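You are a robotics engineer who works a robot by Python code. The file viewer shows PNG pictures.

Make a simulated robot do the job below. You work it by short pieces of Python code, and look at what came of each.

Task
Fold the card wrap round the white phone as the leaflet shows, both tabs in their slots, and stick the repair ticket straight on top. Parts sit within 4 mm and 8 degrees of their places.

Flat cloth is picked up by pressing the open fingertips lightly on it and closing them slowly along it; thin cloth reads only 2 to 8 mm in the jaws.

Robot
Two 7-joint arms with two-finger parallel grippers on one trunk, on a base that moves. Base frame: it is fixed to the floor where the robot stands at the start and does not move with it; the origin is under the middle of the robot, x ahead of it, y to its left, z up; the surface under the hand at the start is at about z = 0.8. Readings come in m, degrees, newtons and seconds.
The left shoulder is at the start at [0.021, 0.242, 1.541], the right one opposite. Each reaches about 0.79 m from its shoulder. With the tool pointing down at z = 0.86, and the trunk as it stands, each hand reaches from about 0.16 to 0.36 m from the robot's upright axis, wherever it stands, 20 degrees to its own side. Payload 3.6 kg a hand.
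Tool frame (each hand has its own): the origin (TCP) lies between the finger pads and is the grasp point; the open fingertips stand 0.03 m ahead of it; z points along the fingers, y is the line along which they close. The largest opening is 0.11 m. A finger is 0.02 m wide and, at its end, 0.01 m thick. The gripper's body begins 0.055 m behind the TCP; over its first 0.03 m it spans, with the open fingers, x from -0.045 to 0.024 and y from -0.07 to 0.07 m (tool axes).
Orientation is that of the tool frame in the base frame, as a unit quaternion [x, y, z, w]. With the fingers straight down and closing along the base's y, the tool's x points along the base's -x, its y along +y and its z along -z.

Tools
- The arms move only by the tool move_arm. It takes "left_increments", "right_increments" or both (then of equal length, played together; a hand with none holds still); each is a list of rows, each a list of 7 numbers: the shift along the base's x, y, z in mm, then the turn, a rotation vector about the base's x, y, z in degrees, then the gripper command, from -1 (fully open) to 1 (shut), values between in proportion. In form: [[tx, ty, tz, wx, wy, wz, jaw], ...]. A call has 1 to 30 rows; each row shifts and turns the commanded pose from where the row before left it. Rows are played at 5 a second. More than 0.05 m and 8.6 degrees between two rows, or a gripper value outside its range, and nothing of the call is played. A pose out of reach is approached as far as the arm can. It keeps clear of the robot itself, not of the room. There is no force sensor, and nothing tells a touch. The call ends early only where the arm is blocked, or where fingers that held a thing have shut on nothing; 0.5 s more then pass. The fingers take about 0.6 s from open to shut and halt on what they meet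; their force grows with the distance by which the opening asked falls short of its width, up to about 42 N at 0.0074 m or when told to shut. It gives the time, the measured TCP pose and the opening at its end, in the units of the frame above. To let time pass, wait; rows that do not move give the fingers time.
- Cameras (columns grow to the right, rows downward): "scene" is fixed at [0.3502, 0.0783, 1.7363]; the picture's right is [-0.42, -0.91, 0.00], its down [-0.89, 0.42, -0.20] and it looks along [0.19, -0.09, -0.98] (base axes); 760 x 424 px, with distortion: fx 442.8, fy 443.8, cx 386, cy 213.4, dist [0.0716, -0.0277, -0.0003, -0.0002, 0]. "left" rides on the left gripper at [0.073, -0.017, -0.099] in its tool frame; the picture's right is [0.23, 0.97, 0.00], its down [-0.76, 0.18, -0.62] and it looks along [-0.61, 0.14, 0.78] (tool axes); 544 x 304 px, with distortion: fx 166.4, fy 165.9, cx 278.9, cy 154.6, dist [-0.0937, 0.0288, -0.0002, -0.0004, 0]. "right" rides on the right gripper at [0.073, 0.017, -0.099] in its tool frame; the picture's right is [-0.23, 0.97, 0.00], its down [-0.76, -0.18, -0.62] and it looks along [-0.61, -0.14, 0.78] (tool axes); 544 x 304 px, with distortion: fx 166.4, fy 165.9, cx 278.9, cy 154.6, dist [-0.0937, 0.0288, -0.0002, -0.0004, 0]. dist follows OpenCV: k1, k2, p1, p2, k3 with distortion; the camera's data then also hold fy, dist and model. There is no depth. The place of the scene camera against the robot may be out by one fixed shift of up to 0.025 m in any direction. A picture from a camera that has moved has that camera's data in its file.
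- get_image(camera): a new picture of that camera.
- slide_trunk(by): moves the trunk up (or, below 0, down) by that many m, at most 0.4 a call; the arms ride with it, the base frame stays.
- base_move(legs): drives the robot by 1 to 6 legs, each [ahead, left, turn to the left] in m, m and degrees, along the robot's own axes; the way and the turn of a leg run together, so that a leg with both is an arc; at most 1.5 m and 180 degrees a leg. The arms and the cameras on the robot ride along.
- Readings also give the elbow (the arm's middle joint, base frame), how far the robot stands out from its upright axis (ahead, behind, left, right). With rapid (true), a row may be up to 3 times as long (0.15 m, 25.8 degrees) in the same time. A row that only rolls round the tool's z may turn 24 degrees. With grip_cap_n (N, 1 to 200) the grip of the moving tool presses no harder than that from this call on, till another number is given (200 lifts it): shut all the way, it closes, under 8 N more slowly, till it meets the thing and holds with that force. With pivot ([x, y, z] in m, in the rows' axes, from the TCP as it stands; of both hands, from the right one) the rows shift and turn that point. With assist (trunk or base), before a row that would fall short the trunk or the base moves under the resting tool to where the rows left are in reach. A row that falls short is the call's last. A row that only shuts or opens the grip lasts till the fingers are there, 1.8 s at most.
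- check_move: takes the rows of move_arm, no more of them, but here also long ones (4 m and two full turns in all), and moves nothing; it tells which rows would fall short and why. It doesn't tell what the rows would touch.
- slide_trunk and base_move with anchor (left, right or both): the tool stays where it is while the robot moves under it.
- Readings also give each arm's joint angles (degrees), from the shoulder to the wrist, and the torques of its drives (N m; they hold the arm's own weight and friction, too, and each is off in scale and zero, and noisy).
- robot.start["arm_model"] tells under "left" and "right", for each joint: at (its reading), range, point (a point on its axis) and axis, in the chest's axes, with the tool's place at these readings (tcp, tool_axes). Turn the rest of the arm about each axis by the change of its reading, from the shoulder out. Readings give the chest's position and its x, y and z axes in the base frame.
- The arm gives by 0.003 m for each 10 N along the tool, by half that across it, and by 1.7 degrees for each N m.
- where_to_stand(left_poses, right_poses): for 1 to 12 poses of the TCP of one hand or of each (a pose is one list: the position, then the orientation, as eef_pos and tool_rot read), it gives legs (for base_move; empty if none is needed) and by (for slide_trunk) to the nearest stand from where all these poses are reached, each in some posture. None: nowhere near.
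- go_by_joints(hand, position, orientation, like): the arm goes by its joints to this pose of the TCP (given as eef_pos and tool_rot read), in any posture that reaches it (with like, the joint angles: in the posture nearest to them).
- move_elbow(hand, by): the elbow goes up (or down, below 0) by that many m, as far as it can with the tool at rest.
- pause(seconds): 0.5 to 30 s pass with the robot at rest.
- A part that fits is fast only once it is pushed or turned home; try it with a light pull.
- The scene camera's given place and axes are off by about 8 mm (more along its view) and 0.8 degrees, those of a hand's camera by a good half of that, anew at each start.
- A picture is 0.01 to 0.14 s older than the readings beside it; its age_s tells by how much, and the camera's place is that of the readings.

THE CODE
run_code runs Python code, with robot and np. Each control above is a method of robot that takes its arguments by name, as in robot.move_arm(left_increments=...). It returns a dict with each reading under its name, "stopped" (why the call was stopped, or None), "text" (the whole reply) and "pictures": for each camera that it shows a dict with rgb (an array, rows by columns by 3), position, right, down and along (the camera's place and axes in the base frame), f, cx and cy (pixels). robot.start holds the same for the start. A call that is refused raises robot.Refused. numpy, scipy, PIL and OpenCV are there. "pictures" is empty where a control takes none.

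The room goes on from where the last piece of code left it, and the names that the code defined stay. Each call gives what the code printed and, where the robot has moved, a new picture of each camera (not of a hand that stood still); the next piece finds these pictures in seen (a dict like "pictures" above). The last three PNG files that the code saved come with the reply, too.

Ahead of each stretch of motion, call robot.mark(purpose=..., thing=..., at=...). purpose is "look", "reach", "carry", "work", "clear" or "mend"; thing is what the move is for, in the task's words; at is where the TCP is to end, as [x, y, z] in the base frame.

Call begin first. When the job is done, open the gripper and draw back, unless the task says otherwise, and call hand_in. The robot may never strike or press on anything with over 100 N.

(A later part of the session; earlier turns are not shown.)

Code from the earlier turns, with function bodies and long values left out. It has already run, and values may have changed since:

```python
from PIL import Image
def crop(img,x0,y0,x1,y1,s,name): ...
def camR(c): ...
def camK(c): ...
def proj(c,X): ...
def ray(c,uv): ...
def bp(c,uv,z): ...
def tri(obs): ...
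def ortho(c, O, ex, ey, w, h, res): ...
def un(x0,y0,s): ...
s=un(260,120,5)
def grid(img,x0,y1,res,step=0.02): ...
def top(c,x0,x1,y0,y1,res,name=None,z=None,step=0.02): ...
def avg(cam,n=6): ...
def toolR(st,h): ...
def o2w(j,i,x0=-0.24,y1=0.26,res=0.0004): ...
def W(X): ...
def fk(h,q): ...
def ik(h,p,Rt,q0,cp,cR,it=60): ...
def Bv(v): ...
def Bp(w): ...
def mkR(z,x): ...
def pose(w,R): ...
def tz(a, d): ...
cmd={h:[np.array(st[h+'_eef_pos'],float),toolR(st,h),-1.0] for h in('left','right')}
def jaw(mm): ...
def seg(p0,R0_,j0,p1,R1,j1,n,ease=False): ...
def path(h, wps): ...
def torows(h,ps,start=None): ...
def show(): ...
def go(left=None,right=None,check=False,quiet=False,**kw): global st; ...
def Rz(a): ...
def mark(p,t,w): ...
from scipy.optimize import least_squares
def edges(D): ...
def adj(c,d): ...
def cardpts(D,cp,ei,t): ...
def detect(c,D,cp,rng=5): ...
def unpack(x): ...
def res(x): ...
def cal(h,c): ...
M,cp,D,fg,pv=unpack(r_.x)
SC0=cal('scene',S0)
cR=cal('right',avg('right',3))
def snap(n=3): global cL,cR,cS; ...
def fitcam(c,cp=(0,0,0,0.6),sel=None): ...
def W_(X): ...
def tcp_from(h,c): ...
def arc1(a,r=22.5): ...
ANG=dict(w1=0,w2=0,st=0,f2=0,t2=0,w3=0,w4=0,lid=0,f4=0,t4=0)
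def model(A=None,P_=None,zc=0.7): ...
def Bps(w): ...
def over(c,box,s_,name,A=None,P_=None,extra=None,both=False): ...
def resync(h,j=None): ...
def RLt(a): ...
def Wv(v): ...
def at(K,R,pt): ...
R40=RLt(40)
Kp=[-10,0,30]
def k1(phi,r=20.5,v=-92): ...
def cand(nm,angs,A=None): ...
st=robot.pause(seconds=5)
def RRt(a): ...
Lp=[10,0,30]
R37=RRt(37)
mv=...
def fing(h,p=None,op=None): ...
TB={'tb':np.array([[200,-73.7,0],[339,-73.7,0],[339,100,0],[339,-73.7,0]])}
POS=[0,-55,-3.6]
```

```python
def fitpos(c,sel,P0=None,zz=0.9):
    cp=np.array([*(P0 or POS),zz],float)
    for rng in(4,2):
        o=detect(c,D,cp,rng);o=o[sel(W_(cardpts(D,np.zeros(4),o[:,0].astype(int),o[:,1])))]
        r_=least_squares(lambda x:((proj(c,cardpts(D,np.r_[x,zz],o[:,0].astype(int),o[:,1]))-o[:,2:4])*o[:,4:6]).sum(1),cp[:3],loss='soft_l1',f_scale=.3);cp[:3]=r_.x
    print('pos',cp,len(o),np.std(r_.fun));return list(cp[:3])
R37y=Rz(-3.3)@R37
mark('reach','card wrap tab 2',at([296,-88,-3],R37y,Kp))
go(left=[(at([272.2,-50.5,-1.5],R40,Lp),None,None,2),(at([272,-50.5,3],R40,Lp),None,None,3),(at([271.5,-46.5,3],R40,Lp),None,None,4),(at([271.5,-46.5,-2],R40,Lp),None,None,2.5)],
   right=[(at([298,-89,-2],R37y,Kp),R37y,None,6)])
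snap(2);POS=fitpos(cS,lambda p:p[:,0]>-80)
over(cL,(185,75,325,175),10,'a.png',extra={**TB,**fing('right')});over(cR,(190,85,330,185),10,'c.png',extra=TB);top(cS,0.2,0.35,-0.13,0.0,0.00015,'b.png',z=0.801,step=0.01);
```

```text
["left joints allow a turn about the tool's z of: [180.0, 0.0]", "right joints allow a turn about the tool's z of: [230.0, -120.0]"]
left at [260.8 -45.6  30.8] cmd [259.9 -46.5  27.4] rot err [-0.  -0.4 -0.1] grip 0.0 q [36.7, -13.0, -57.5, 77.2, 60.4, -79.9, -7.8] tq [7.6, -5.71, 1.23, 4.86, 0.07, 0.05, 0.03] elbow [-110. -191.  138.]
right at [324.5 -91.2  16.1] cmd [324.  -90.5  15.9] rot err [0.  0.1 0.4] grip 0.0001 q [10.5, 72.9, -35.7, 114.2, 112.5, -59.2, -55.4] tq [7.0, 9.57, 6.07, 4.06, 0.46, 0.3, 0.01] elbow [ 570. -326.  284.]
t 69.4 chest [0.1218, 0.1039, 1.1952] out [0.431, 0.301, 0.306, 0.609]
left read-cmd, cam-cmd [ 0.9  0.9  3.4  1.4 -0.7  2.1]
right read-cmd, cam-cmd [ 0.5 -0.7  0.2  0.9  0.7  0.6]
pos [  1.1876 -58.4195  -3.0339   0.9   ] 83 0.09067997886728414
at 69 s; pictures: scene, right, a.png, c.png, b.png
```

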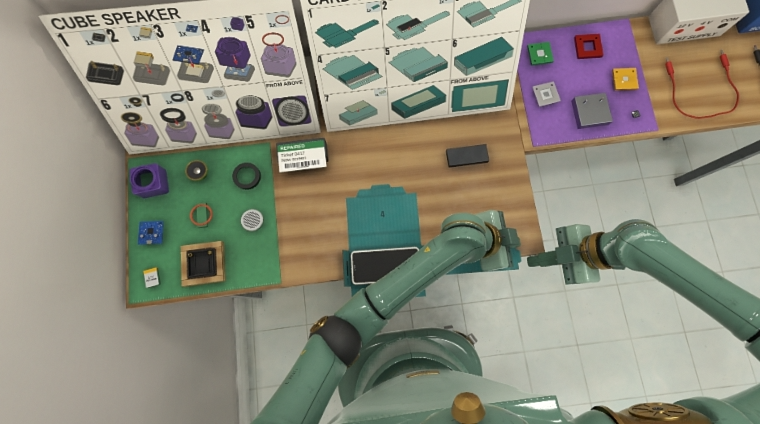

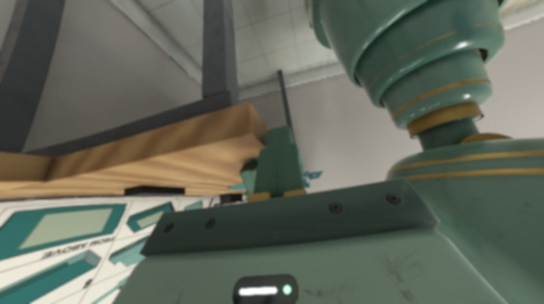

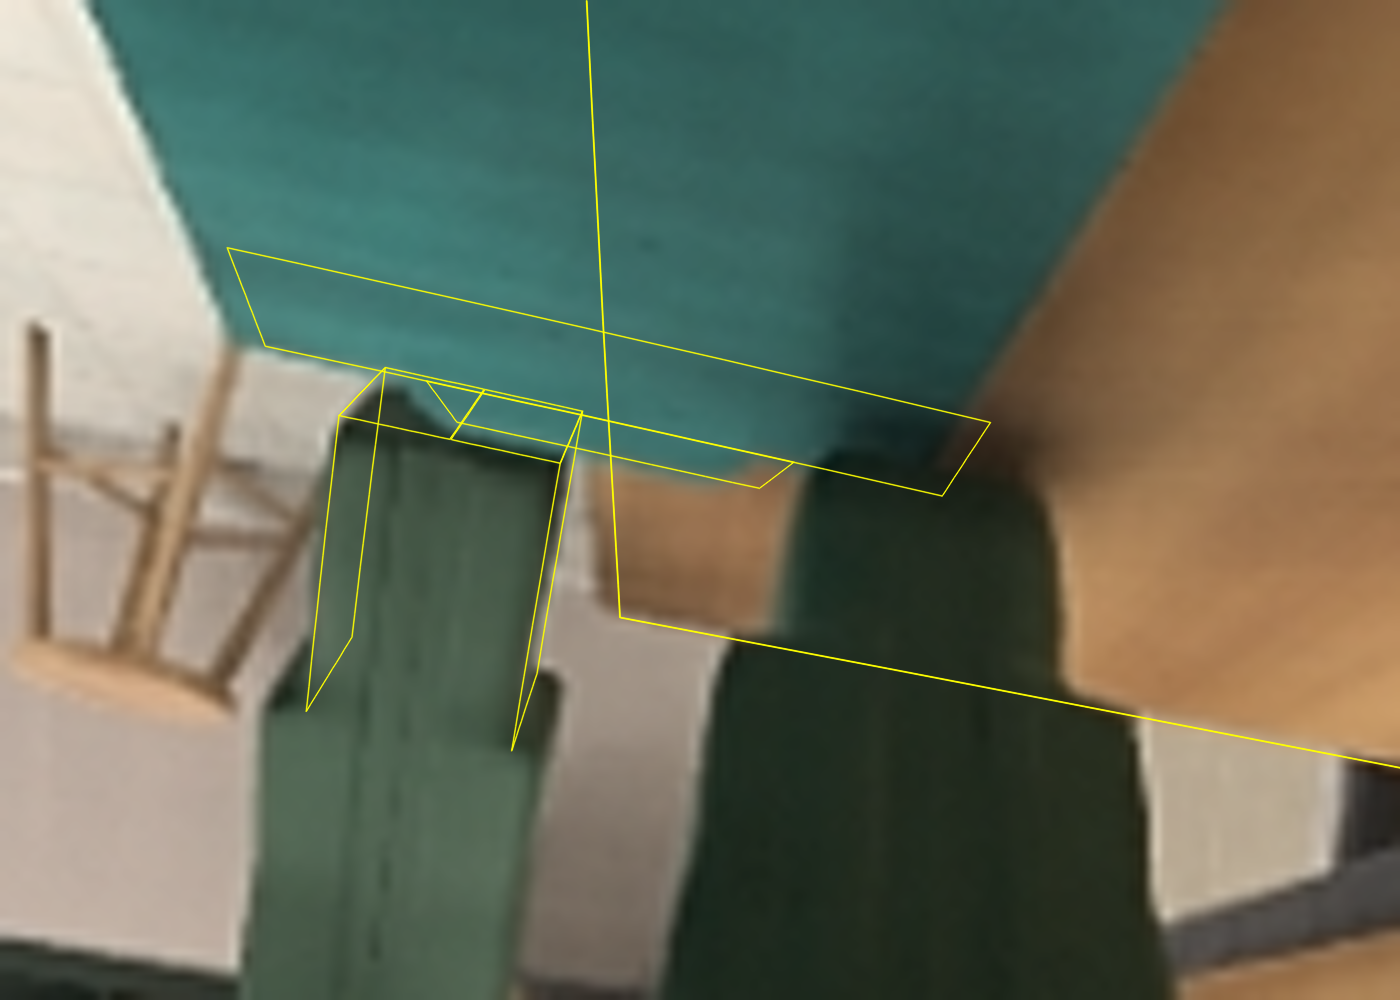

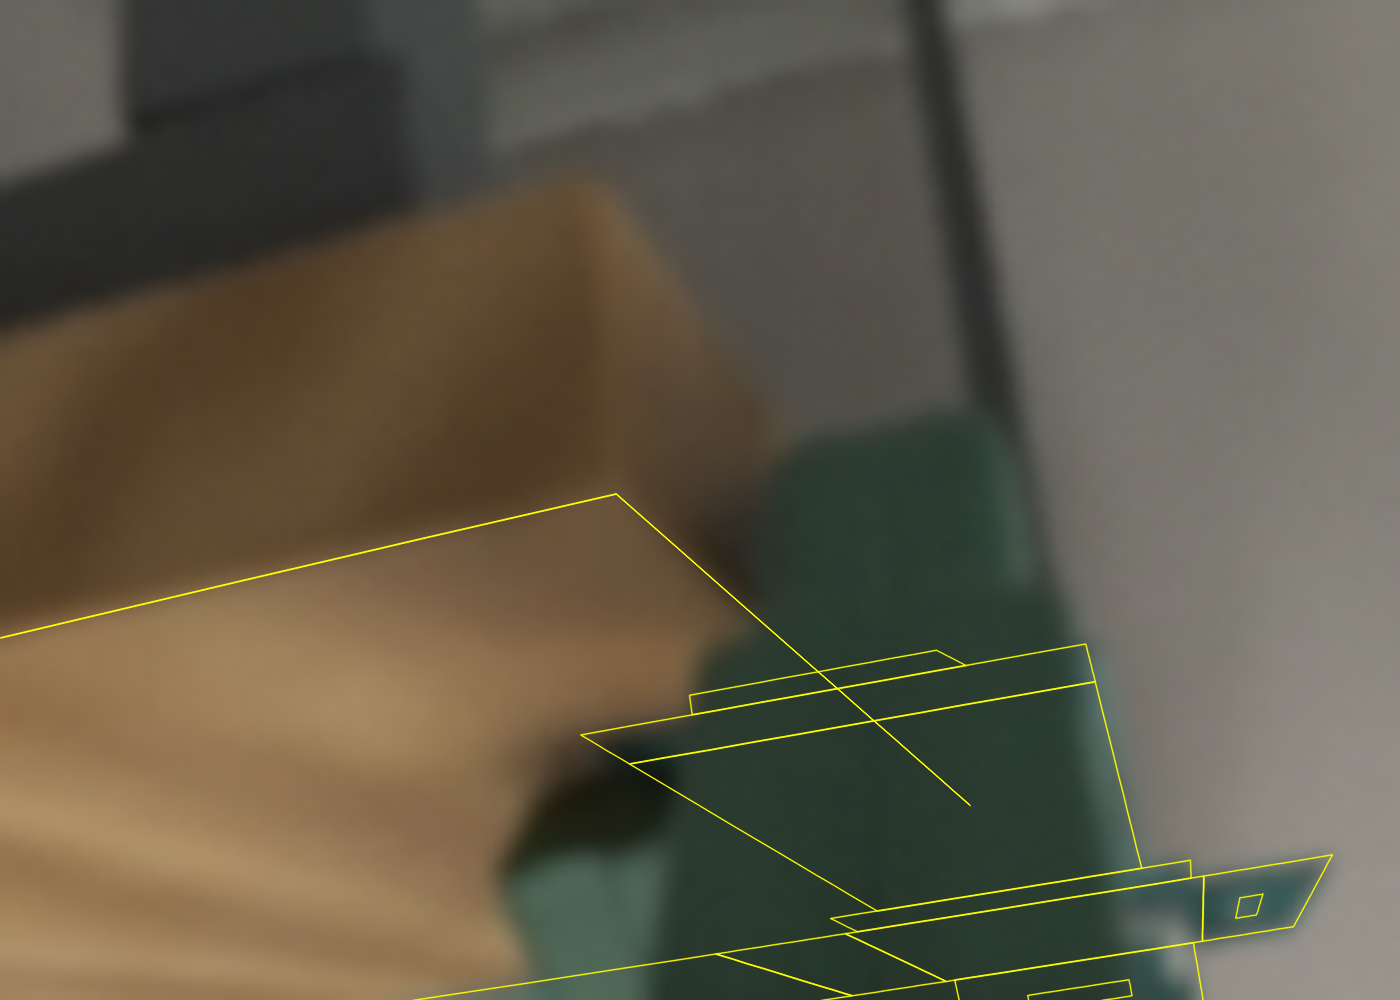

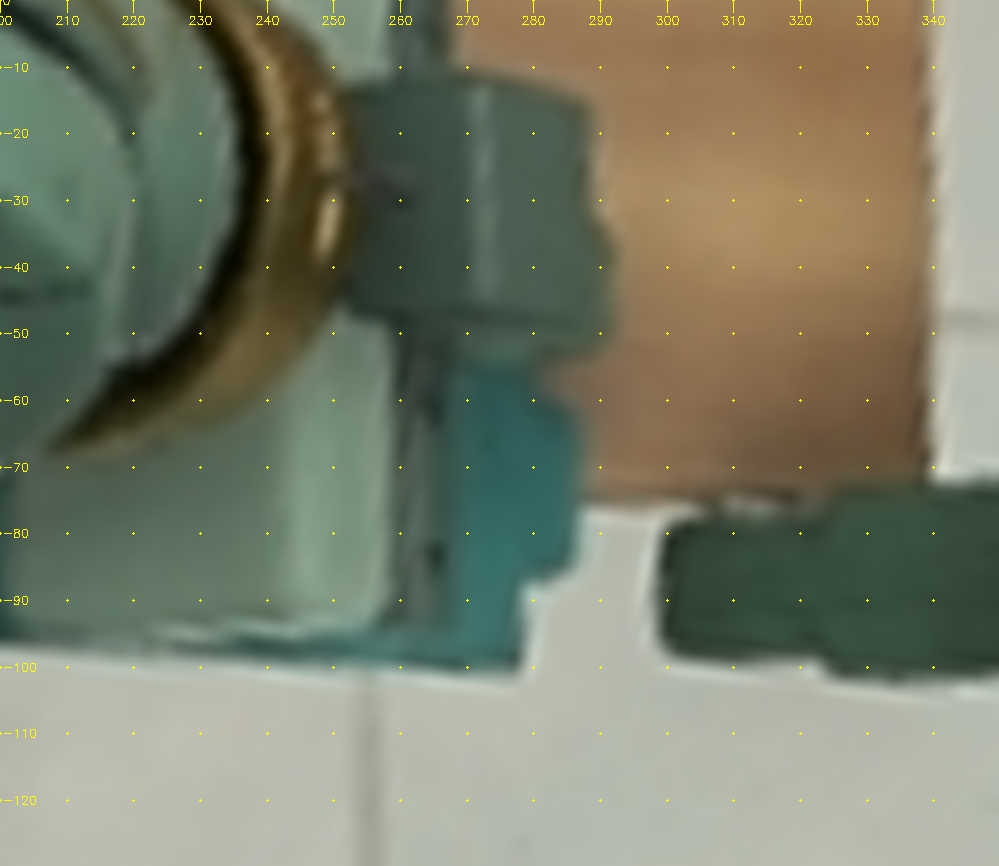

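```python
def kt(phi,r=5.3,u0=278.5,v=-89,z0=0.3,R=None): return at([u0+r*np.cos(np.radians(phi)),v,z0+r*np.sin(np.radians(phi))],R37y if R is None else R,Kp)
mark('work','card wrap tab 2',kt(135))
go(right=[(kt(-35,12),None,None,6),(kt(-50,8),None,None,4)]+[(kt(a),None,None,4) for a in(-15,10,35,60,80)],quiet=True)
snap(2)
over(cL,(195,95,305,165),12,'a.png',A=dict(t2=88),P_=[1.2,-60.5,-3.03],extra=fing('right'));top(cS,0.22,0.33,-0.12,-0.02,0.00012,'b.png',z=0.801,step=0.01);
```

```text
["right joints allow a turn about the tool's z of: [220.0, -130.0]"]
left read-cmd, cam-cmd [ 1.  -0.1  3.   2.   0.2  1.8]
right read-cmd, cam-cmd [ 1.4  0.2  1.3  1.  -1.1  1.4]
at 72 s; pictures: scene, right, a.png, b.png
```

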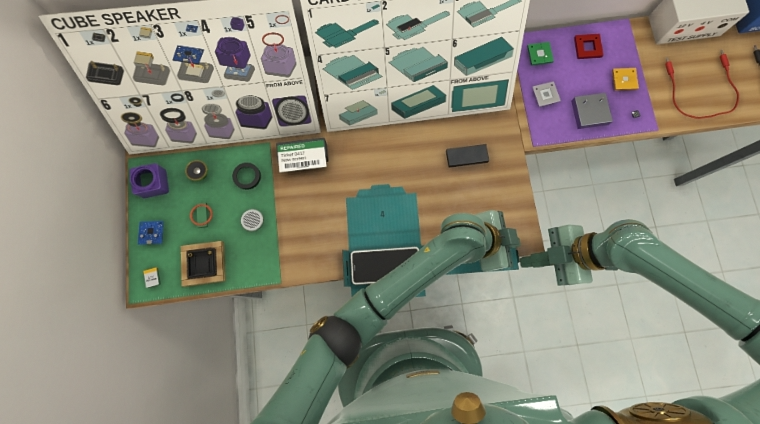

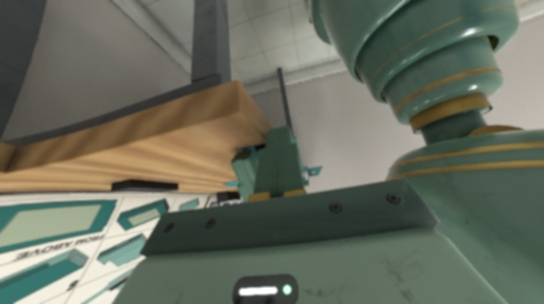

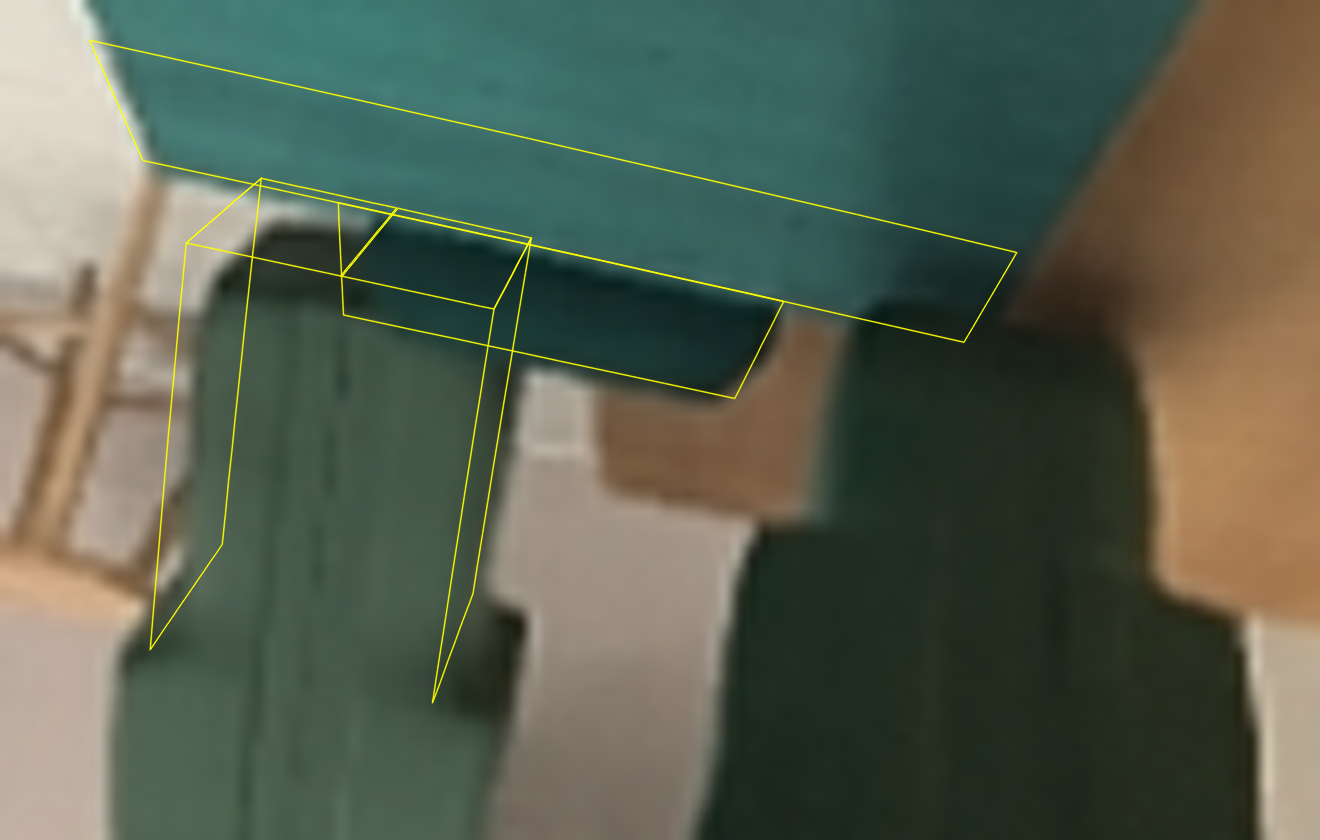

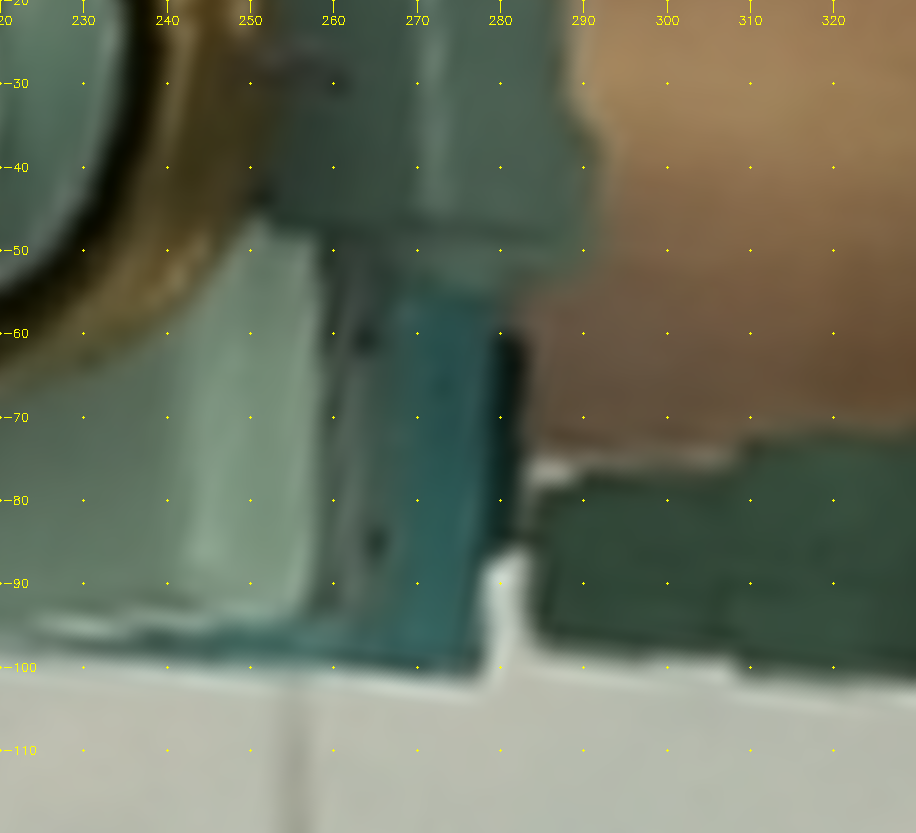

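```python
k_=lambda a,r=5.3:kt(a,r,277.2,-89,-0.7)
go(right=[(k_(a),None,None,4) for a in(95,115,136)])
snap(2)
over(cL,(195,95,305,165),12,'a.png',A=dict(t2=143),P_=[1.2,-60,-3.03],extra=fing('right'))
i1=top(cS,0.25,0.31,-0.11,-0.04,0.0001,z=0.801,step=0.01)
go(right=[(k_(100,6),None,None,4),(k_(50,7),None,None,5),(k_(20,12),None,None,6)],quiet=True)
snap(2)
over(cL,(195,95,305,165),12,'c.png',A=dict(t2=90),P_=[1.2,-60,-3.03])
i2=top(cS,0.25,0.31,-0.11,-0.04,0.0001,z=0.801,step=0.01);Image.fromarray(np.hstack([i1,i2])).save('b.png')
POS=fitpos(cS,lambda p:(p[:,0]>-80)&(p[:,0]<279.5))
```

```text
["right joints allow a turn about the tool's z of: [220.0, -130.0]"]
left at [260.8 -46.6  30.4] cmd [259.9 -46.5  27.4] rot err [-0.  -0.5 -0.1] grip 0.0 q [36.7, -13.0, -57.5, 77.4, 60.4, -79.9, -7.9] tq [8.31, -6.03, 1.36, 4.71, 0.03, 0.06, 0.08] elbow [-111. -191.  138.]
right at [301.7 -90.6  21.9] cmd [299.4 -90.5  20.9] rot err [-0.   0.   0.5] grip 0.0001 q [12.6, 70.8, -37.1, 117.4, 107.7, -60.0, -48.7] tq [7.01, 8.08, 5.24, 4.3, 0.47, 0.28, 0.02] elbow [ 567. -321.  275.]
t 72.9 chest [0.1218, 0.1039, 1.1951] out [0.431, 0.301, 0.306, 0.606]
left read-cmd, cam-cmd [ 0.9 -0.1  3.   2.1  0.4  1.9]
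right read-cmd, cam-cmd [ 2.3 -0.1  1.   0.4 -0.3  0.8]
["right joints allow a turn about the tool's z of: [230.0, -130.0]"]
left read-cmd, cam-cmd [ 0.9 -0.1  3.   2.1  0.4  1.9]
right read-cmd, cam-cmd [0.3 1.1 0.9 0.4 1.6 1.2]
pos [  0.9178 -58.3771  -3.0812   0.9   ] 82 0.09639681369953242
at 74 s; pictures: scene, right, a.png, c.png, b.png
```

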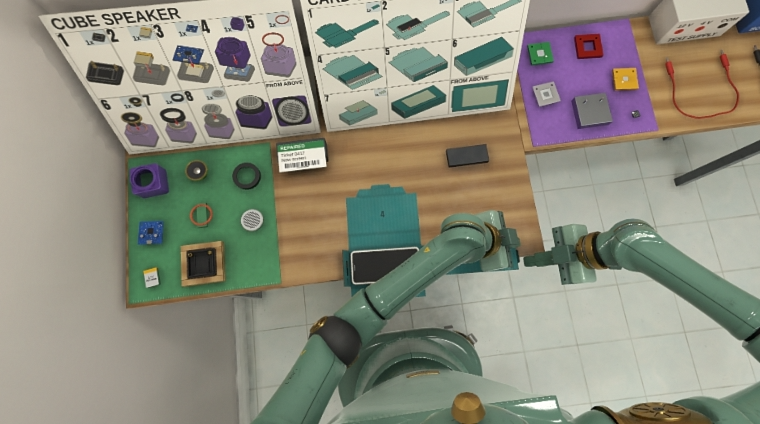

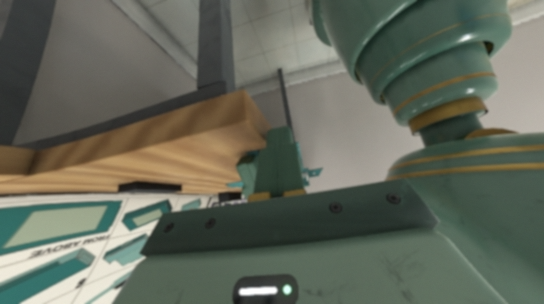

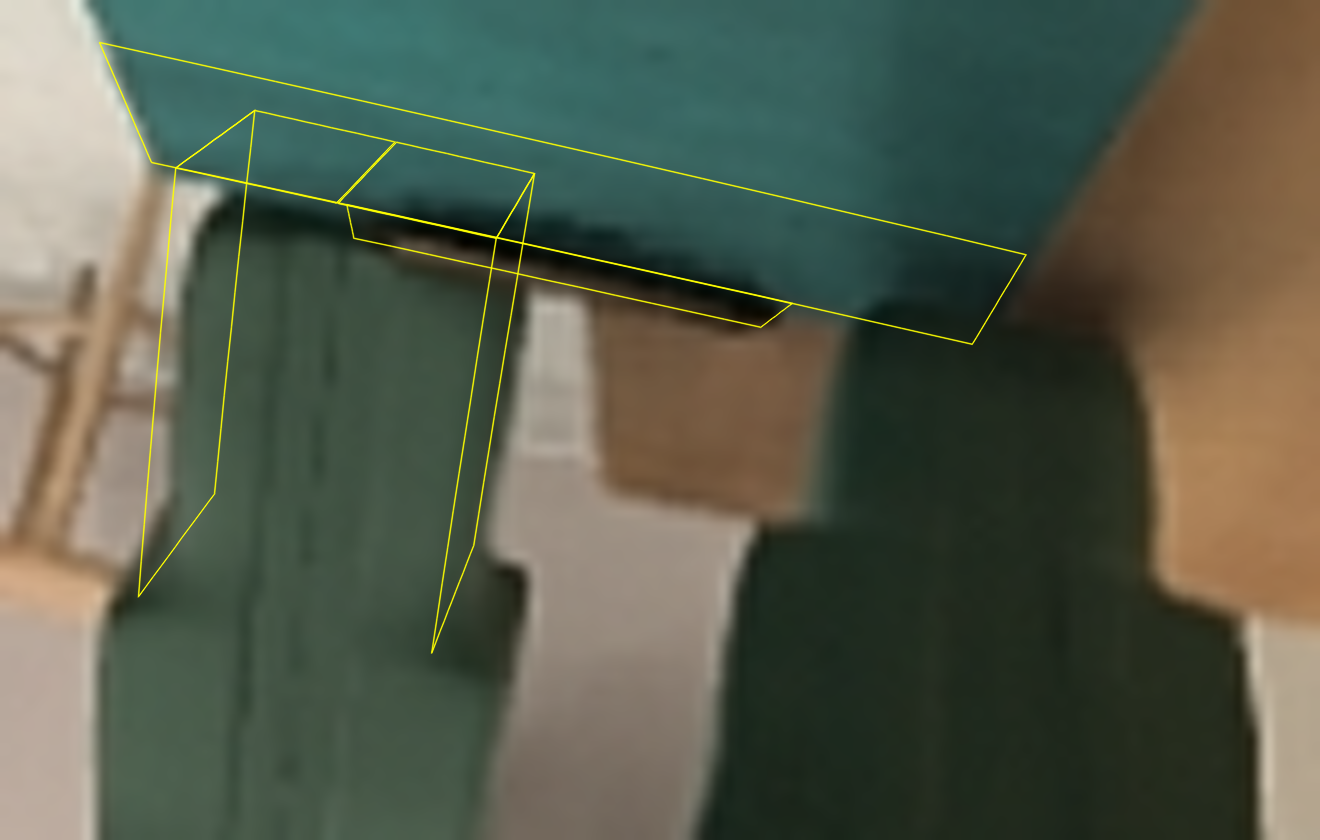

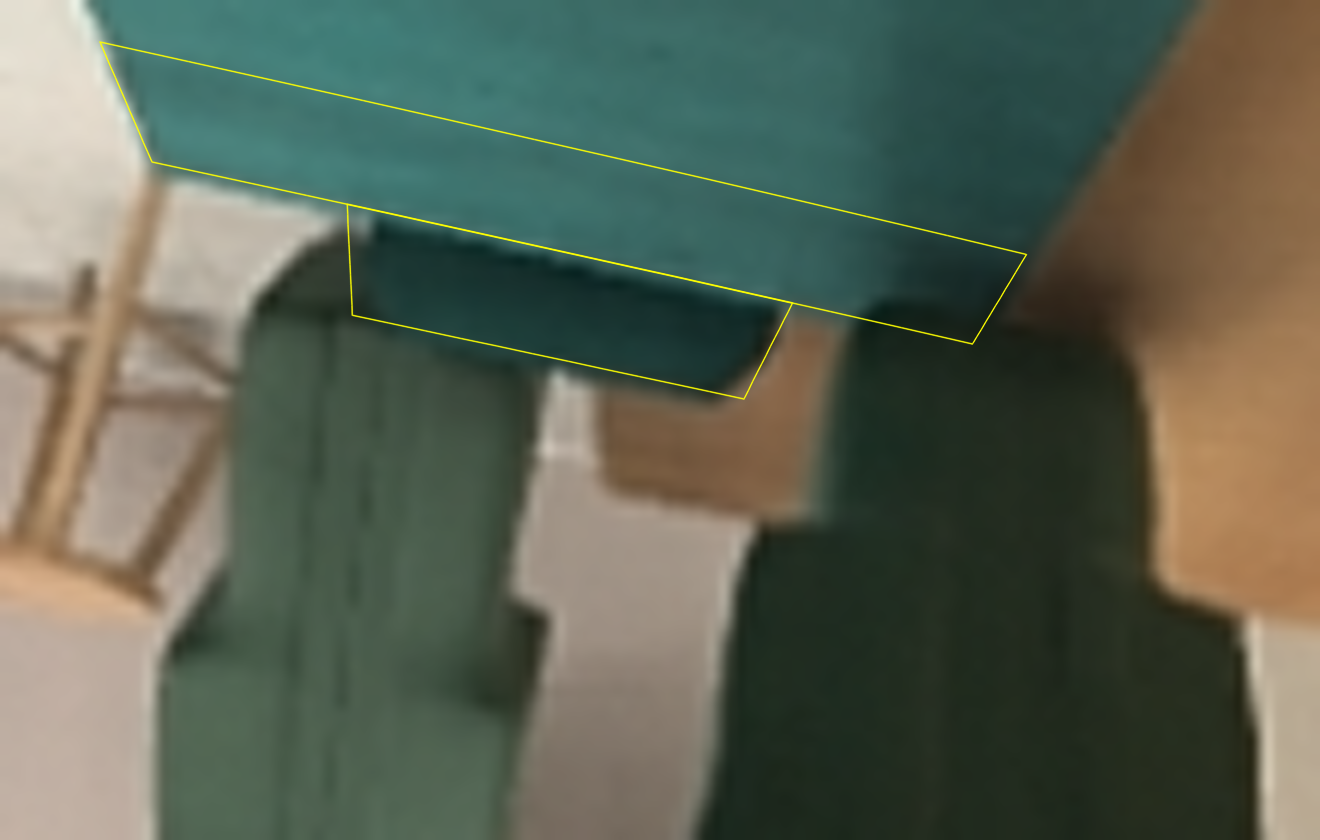

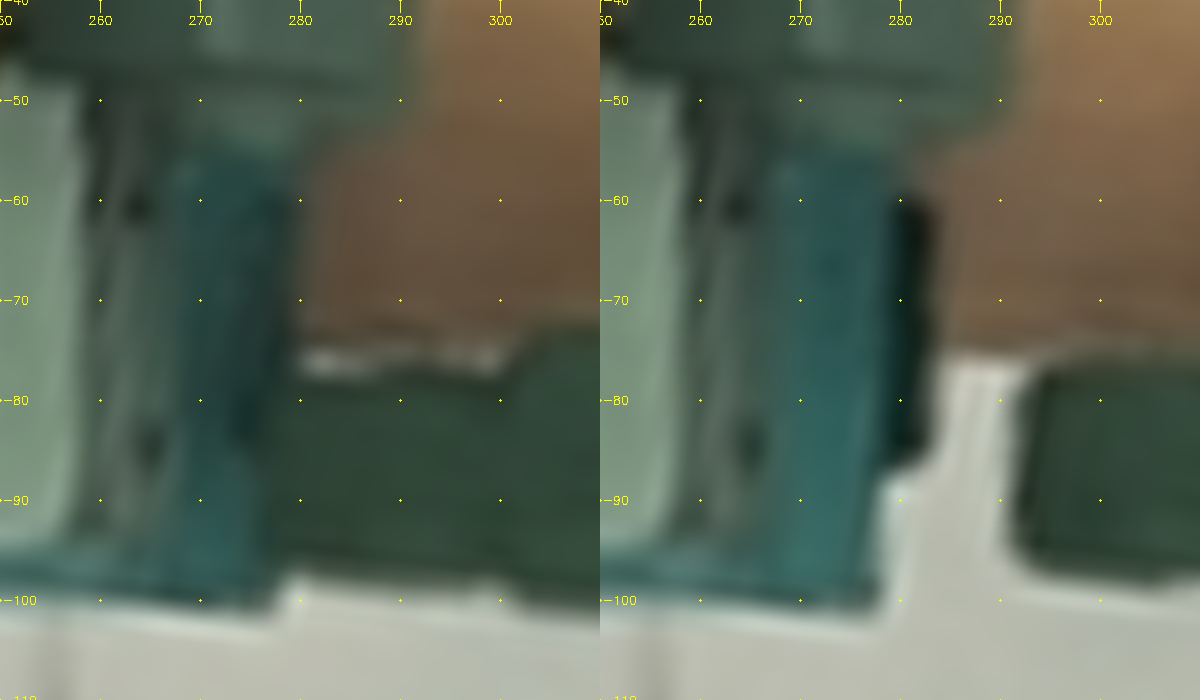

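```python
R18y=Rz(-3.3)@RRt(17)
k2=lambda a,r=5.8:kt(a,r,277.2,-89,-0.7,R18y)
mark('work','card wrap tab 2',k2(155))
mv=dict(right=[(k2(55,8),R18y,None,8,7)]+[(k2(a),None,None,4) for a in(85,112,135,156)])
go(**mv,check=True);go(**mv)
snap(2)
over(cL,(195,95,305,165),12,'a.png',A=dict(t2=162),P_=[1.2,-60,-3.03])
i1=top(cS,0.25,0.31,-0.11,-0.04,0.0001,z=0.801,step=0.01)
go(right=[(k2(120,6.3),None,None,5),(k2(70,7),None,None,6),(k_(20,13),R37y,None,8,7)],quiet=True)
snap(2)
over(cL,(195,95,305,165),12,'c.png',A=dict(t2=90),P_=[1.2,-60,-3.03])
i3=top(cS,0.25,0.31,-0.11,-0.04,0.0001,z=0.801,step=0.01);Image.fromarray(np.hstack([i2,i3])).save('b.png')
POS=fitpos(cS,lambda p:(p[:,0]>-80)&(p[:,0]<279.5))
```

```text
8 every row is in reach
["right joints allow a turn about the tool's z of: [180.0, -150.0]"]
left at [260.8 -46.7  30.4] cmd [259.9 -46.5  27.4] rot err [-0.  -0.5 -0.1] grip 0.0 q [36.7, -13.0, -57.5, 77.3, 60.3, -79.9, -7.9] tq [8.28, -6.49, 1.36, 4.69, 0.1, 0.12, 0.04] elbow [-111. -191.  138.]
right at [291.7 -89.1  29.2] cmd [290.2 -90.1  27.4] rot err [-0.1 -0.1  0.5] grip 0.0001 q [25.1, 65.1, -45.5, 126.4, 89.8, -84.3, -13.8] tq [7.68, 5.68, 4.97, 4.48, 0.14, 0.47, 0.04] elbow [ 553. -291.  255.]
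t 76.0 chest [0.1216, 0.104, 1.1951] out [0.431, 0.301, 0.306, 0.591]
left read-cmd, cam-cmd [ 0.9 -0.2  3.   2.1  0.4  1.9]
right read-cmd, cam-cmd [ 1.5  0.9  1.8  1.4 -0.3  1.3]
["right joints allow a turn about the tool's z of: [230.0, -120.0]"]
left read-cmd, cam-cmd [ 0.9 -0.1  3.   2.   0.4  1.9]
right read-cmd, cam-cmd [-0.4 -0.4  1.8 -0.4  1.   1.1]
pos [  0.8879 -58.4101  -3.094    0.9   ] 81 0.10096019688867938
at 77 s; pictures: scene, a.png, c.png, b.png
```

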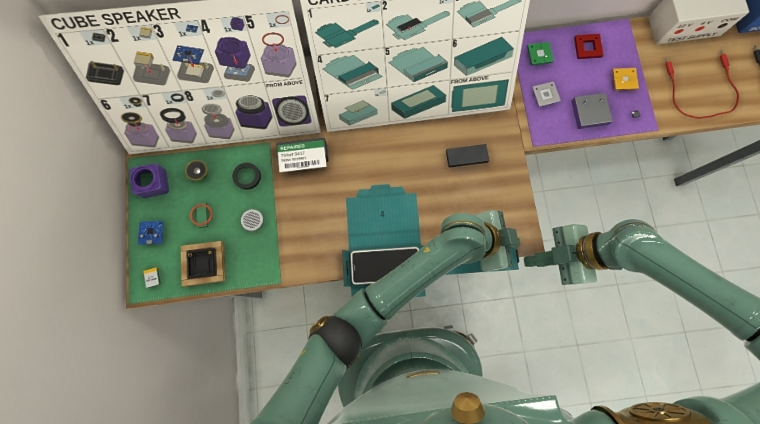

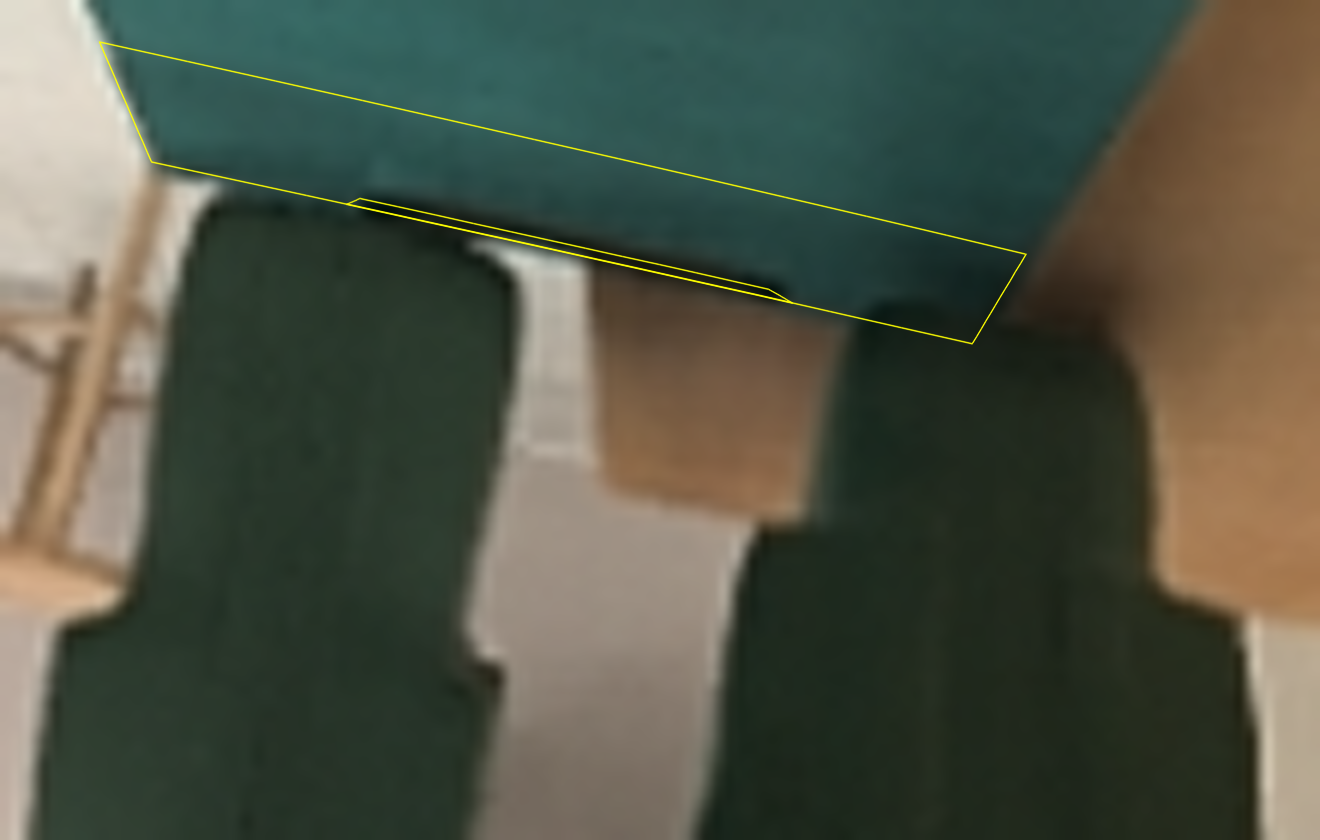

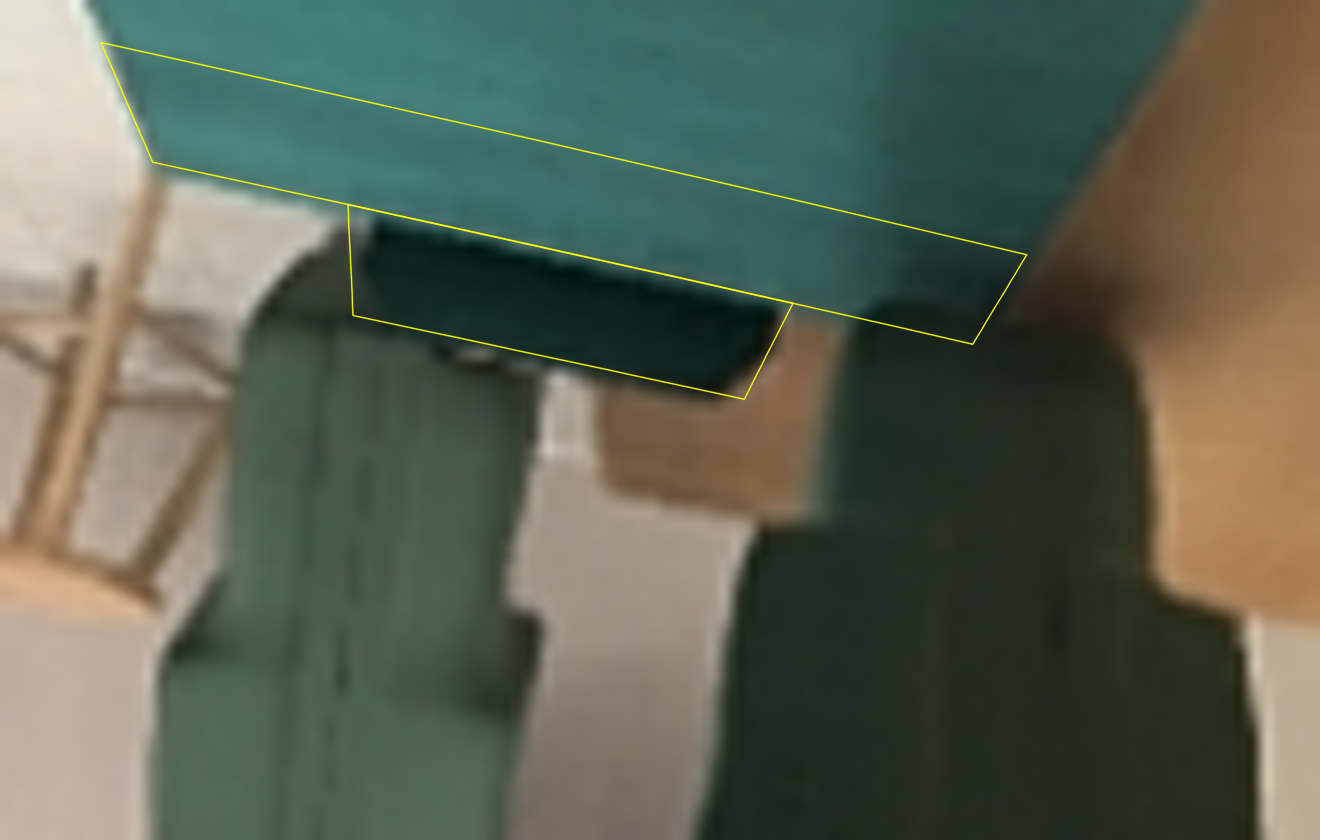

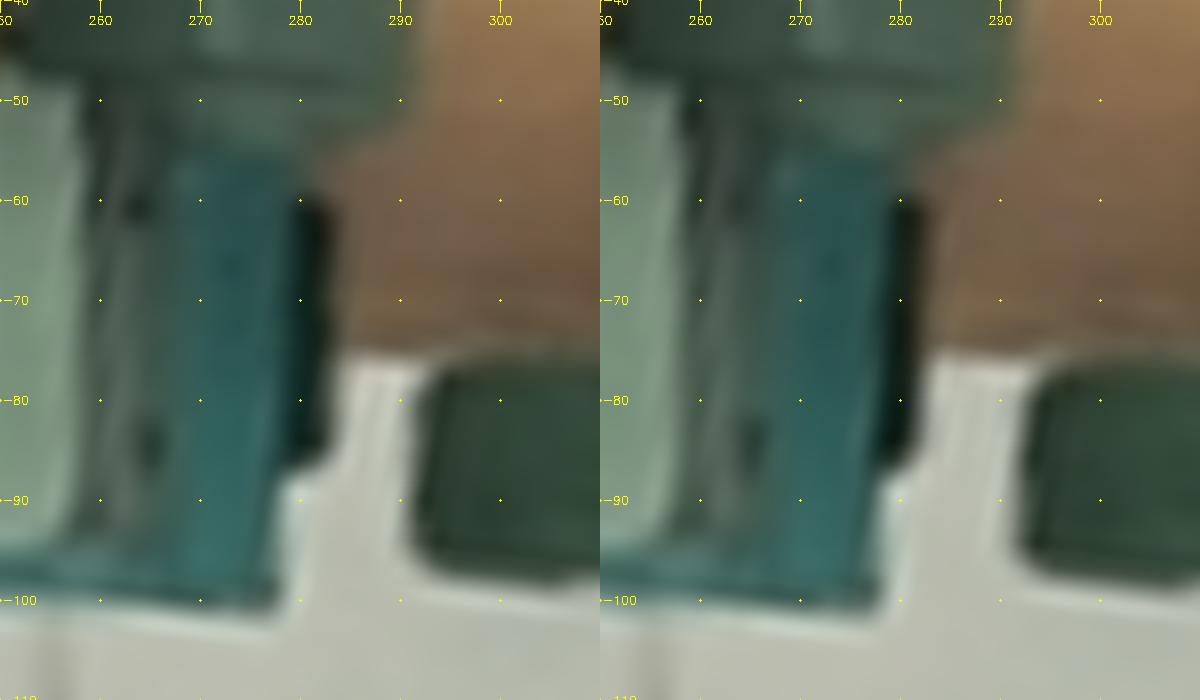

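```python
ANG['t2']=87
R27y=Rz(-3.1)@RRt(26)
kf=lambda a,r=13:kt(a,r,261.2,-90,-0.5,R27y)
mark('reach','card wrap strap 2',at([222,-52,1],R40,Lp))
go(left=[(at([270,-46.5,6],R40,Lp),None,None,8),(at([226,-52,7],R40,Lp),None,None,16),(at([222,-52,2],R40,Lp),None,None,7),(at([222,-52,-2],R40,Lp),None,None,2)],
   right=[(kf(-20,24),R27y,None,4)],quiet=True)
mark('work','card wrap strap 2',kf(150))
go(right=[(kf(-35,16),None,None,6)]+[(kf(a),None,None,6) for a in(-15,5,25,45,65,85,105,122,137,149)])
snap(2)
over(cL,(185,75,325,175),10,'a.png',A=dict(f2=153),P_=[1.2,-59.5,-3.09])
go(right=[(kf(125),None,None,7),(kf(95),None,None,7),(kf(65),None,None,7),(kf(25,16),None,None,10)],quiet=True)
snap(2)
over(cL,(185,75,325,175),10,'c.png',A=dict(f2=80),P_=[1.2,-59.5,-3.09])
top(cS,0.2,0.32,-0.12,-0.03,0.0001,'b.png',z=0.801,step=0.01)
POS=fitpos(cS,lambda p:(p[:,0]>-80)&(p[:,0]<259.5))
```

```text
["left joints allow a turn about the tool's z of: [340.0, -40.0]", "right joints allow a turn about the tool's z of: [200.0, -140.0]"]
["right joints allow a turn about the tool's z of: [190.0, -150.0]"]
left at [211.6 -53.   30.3] cmd [210.4 -52.   27.4] rot err [-0.1 -0.3 -0.1] grip 0.0 q [33.9, -4.6, -56.5, 88.8, 63.8, -84.2, -5.7] tq [8.29, -5.17, 1.84, 4.4, -0.17, 0.3, 0.02] elbow [-154. -200.  122.]
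right at [272.6 -91.5  30.1] cmd [272.2 -91.2  28.8] rot err [ 0.  -0.1  0.2] grip 0.0001 q [21.9, 66.0, -43.8, 125.3, 92.4, -73.4, -22.8] tq [6.12, 6.95, 5.27, 4.24, 0.18, 0.28, -0.04] elbow [ 555. -299.  254.]
t 81.9 chest [0.1216, 0.1043, 1.1951] out [0.425, 0.301, 0.302, 0.594]
left read-cmd, cam-cmd [ 1.2 -1.   2.9  0.  -1.5  2.8]
right read-cmd, cam-cmd [ 0.5 -0.3  1.3  0.3  0.2  0.8]
["right joints allow a turn about the tool's z of: [200.0, -140.0]"]
left read-cmd, cam-cmd [ 1.2 -1.   2.9  0.  -1.5  2.8]
right read-cmd, cam-cmd [ 0.5  0.4  1.9 -0.3  0.5  0.4]
pos [  0.8581 -58.3775  -3.0701   0.9   ] 75 0.10227568805231092
at 83 s; pictures: scene, right, left, a.png, c.png, b.png
```

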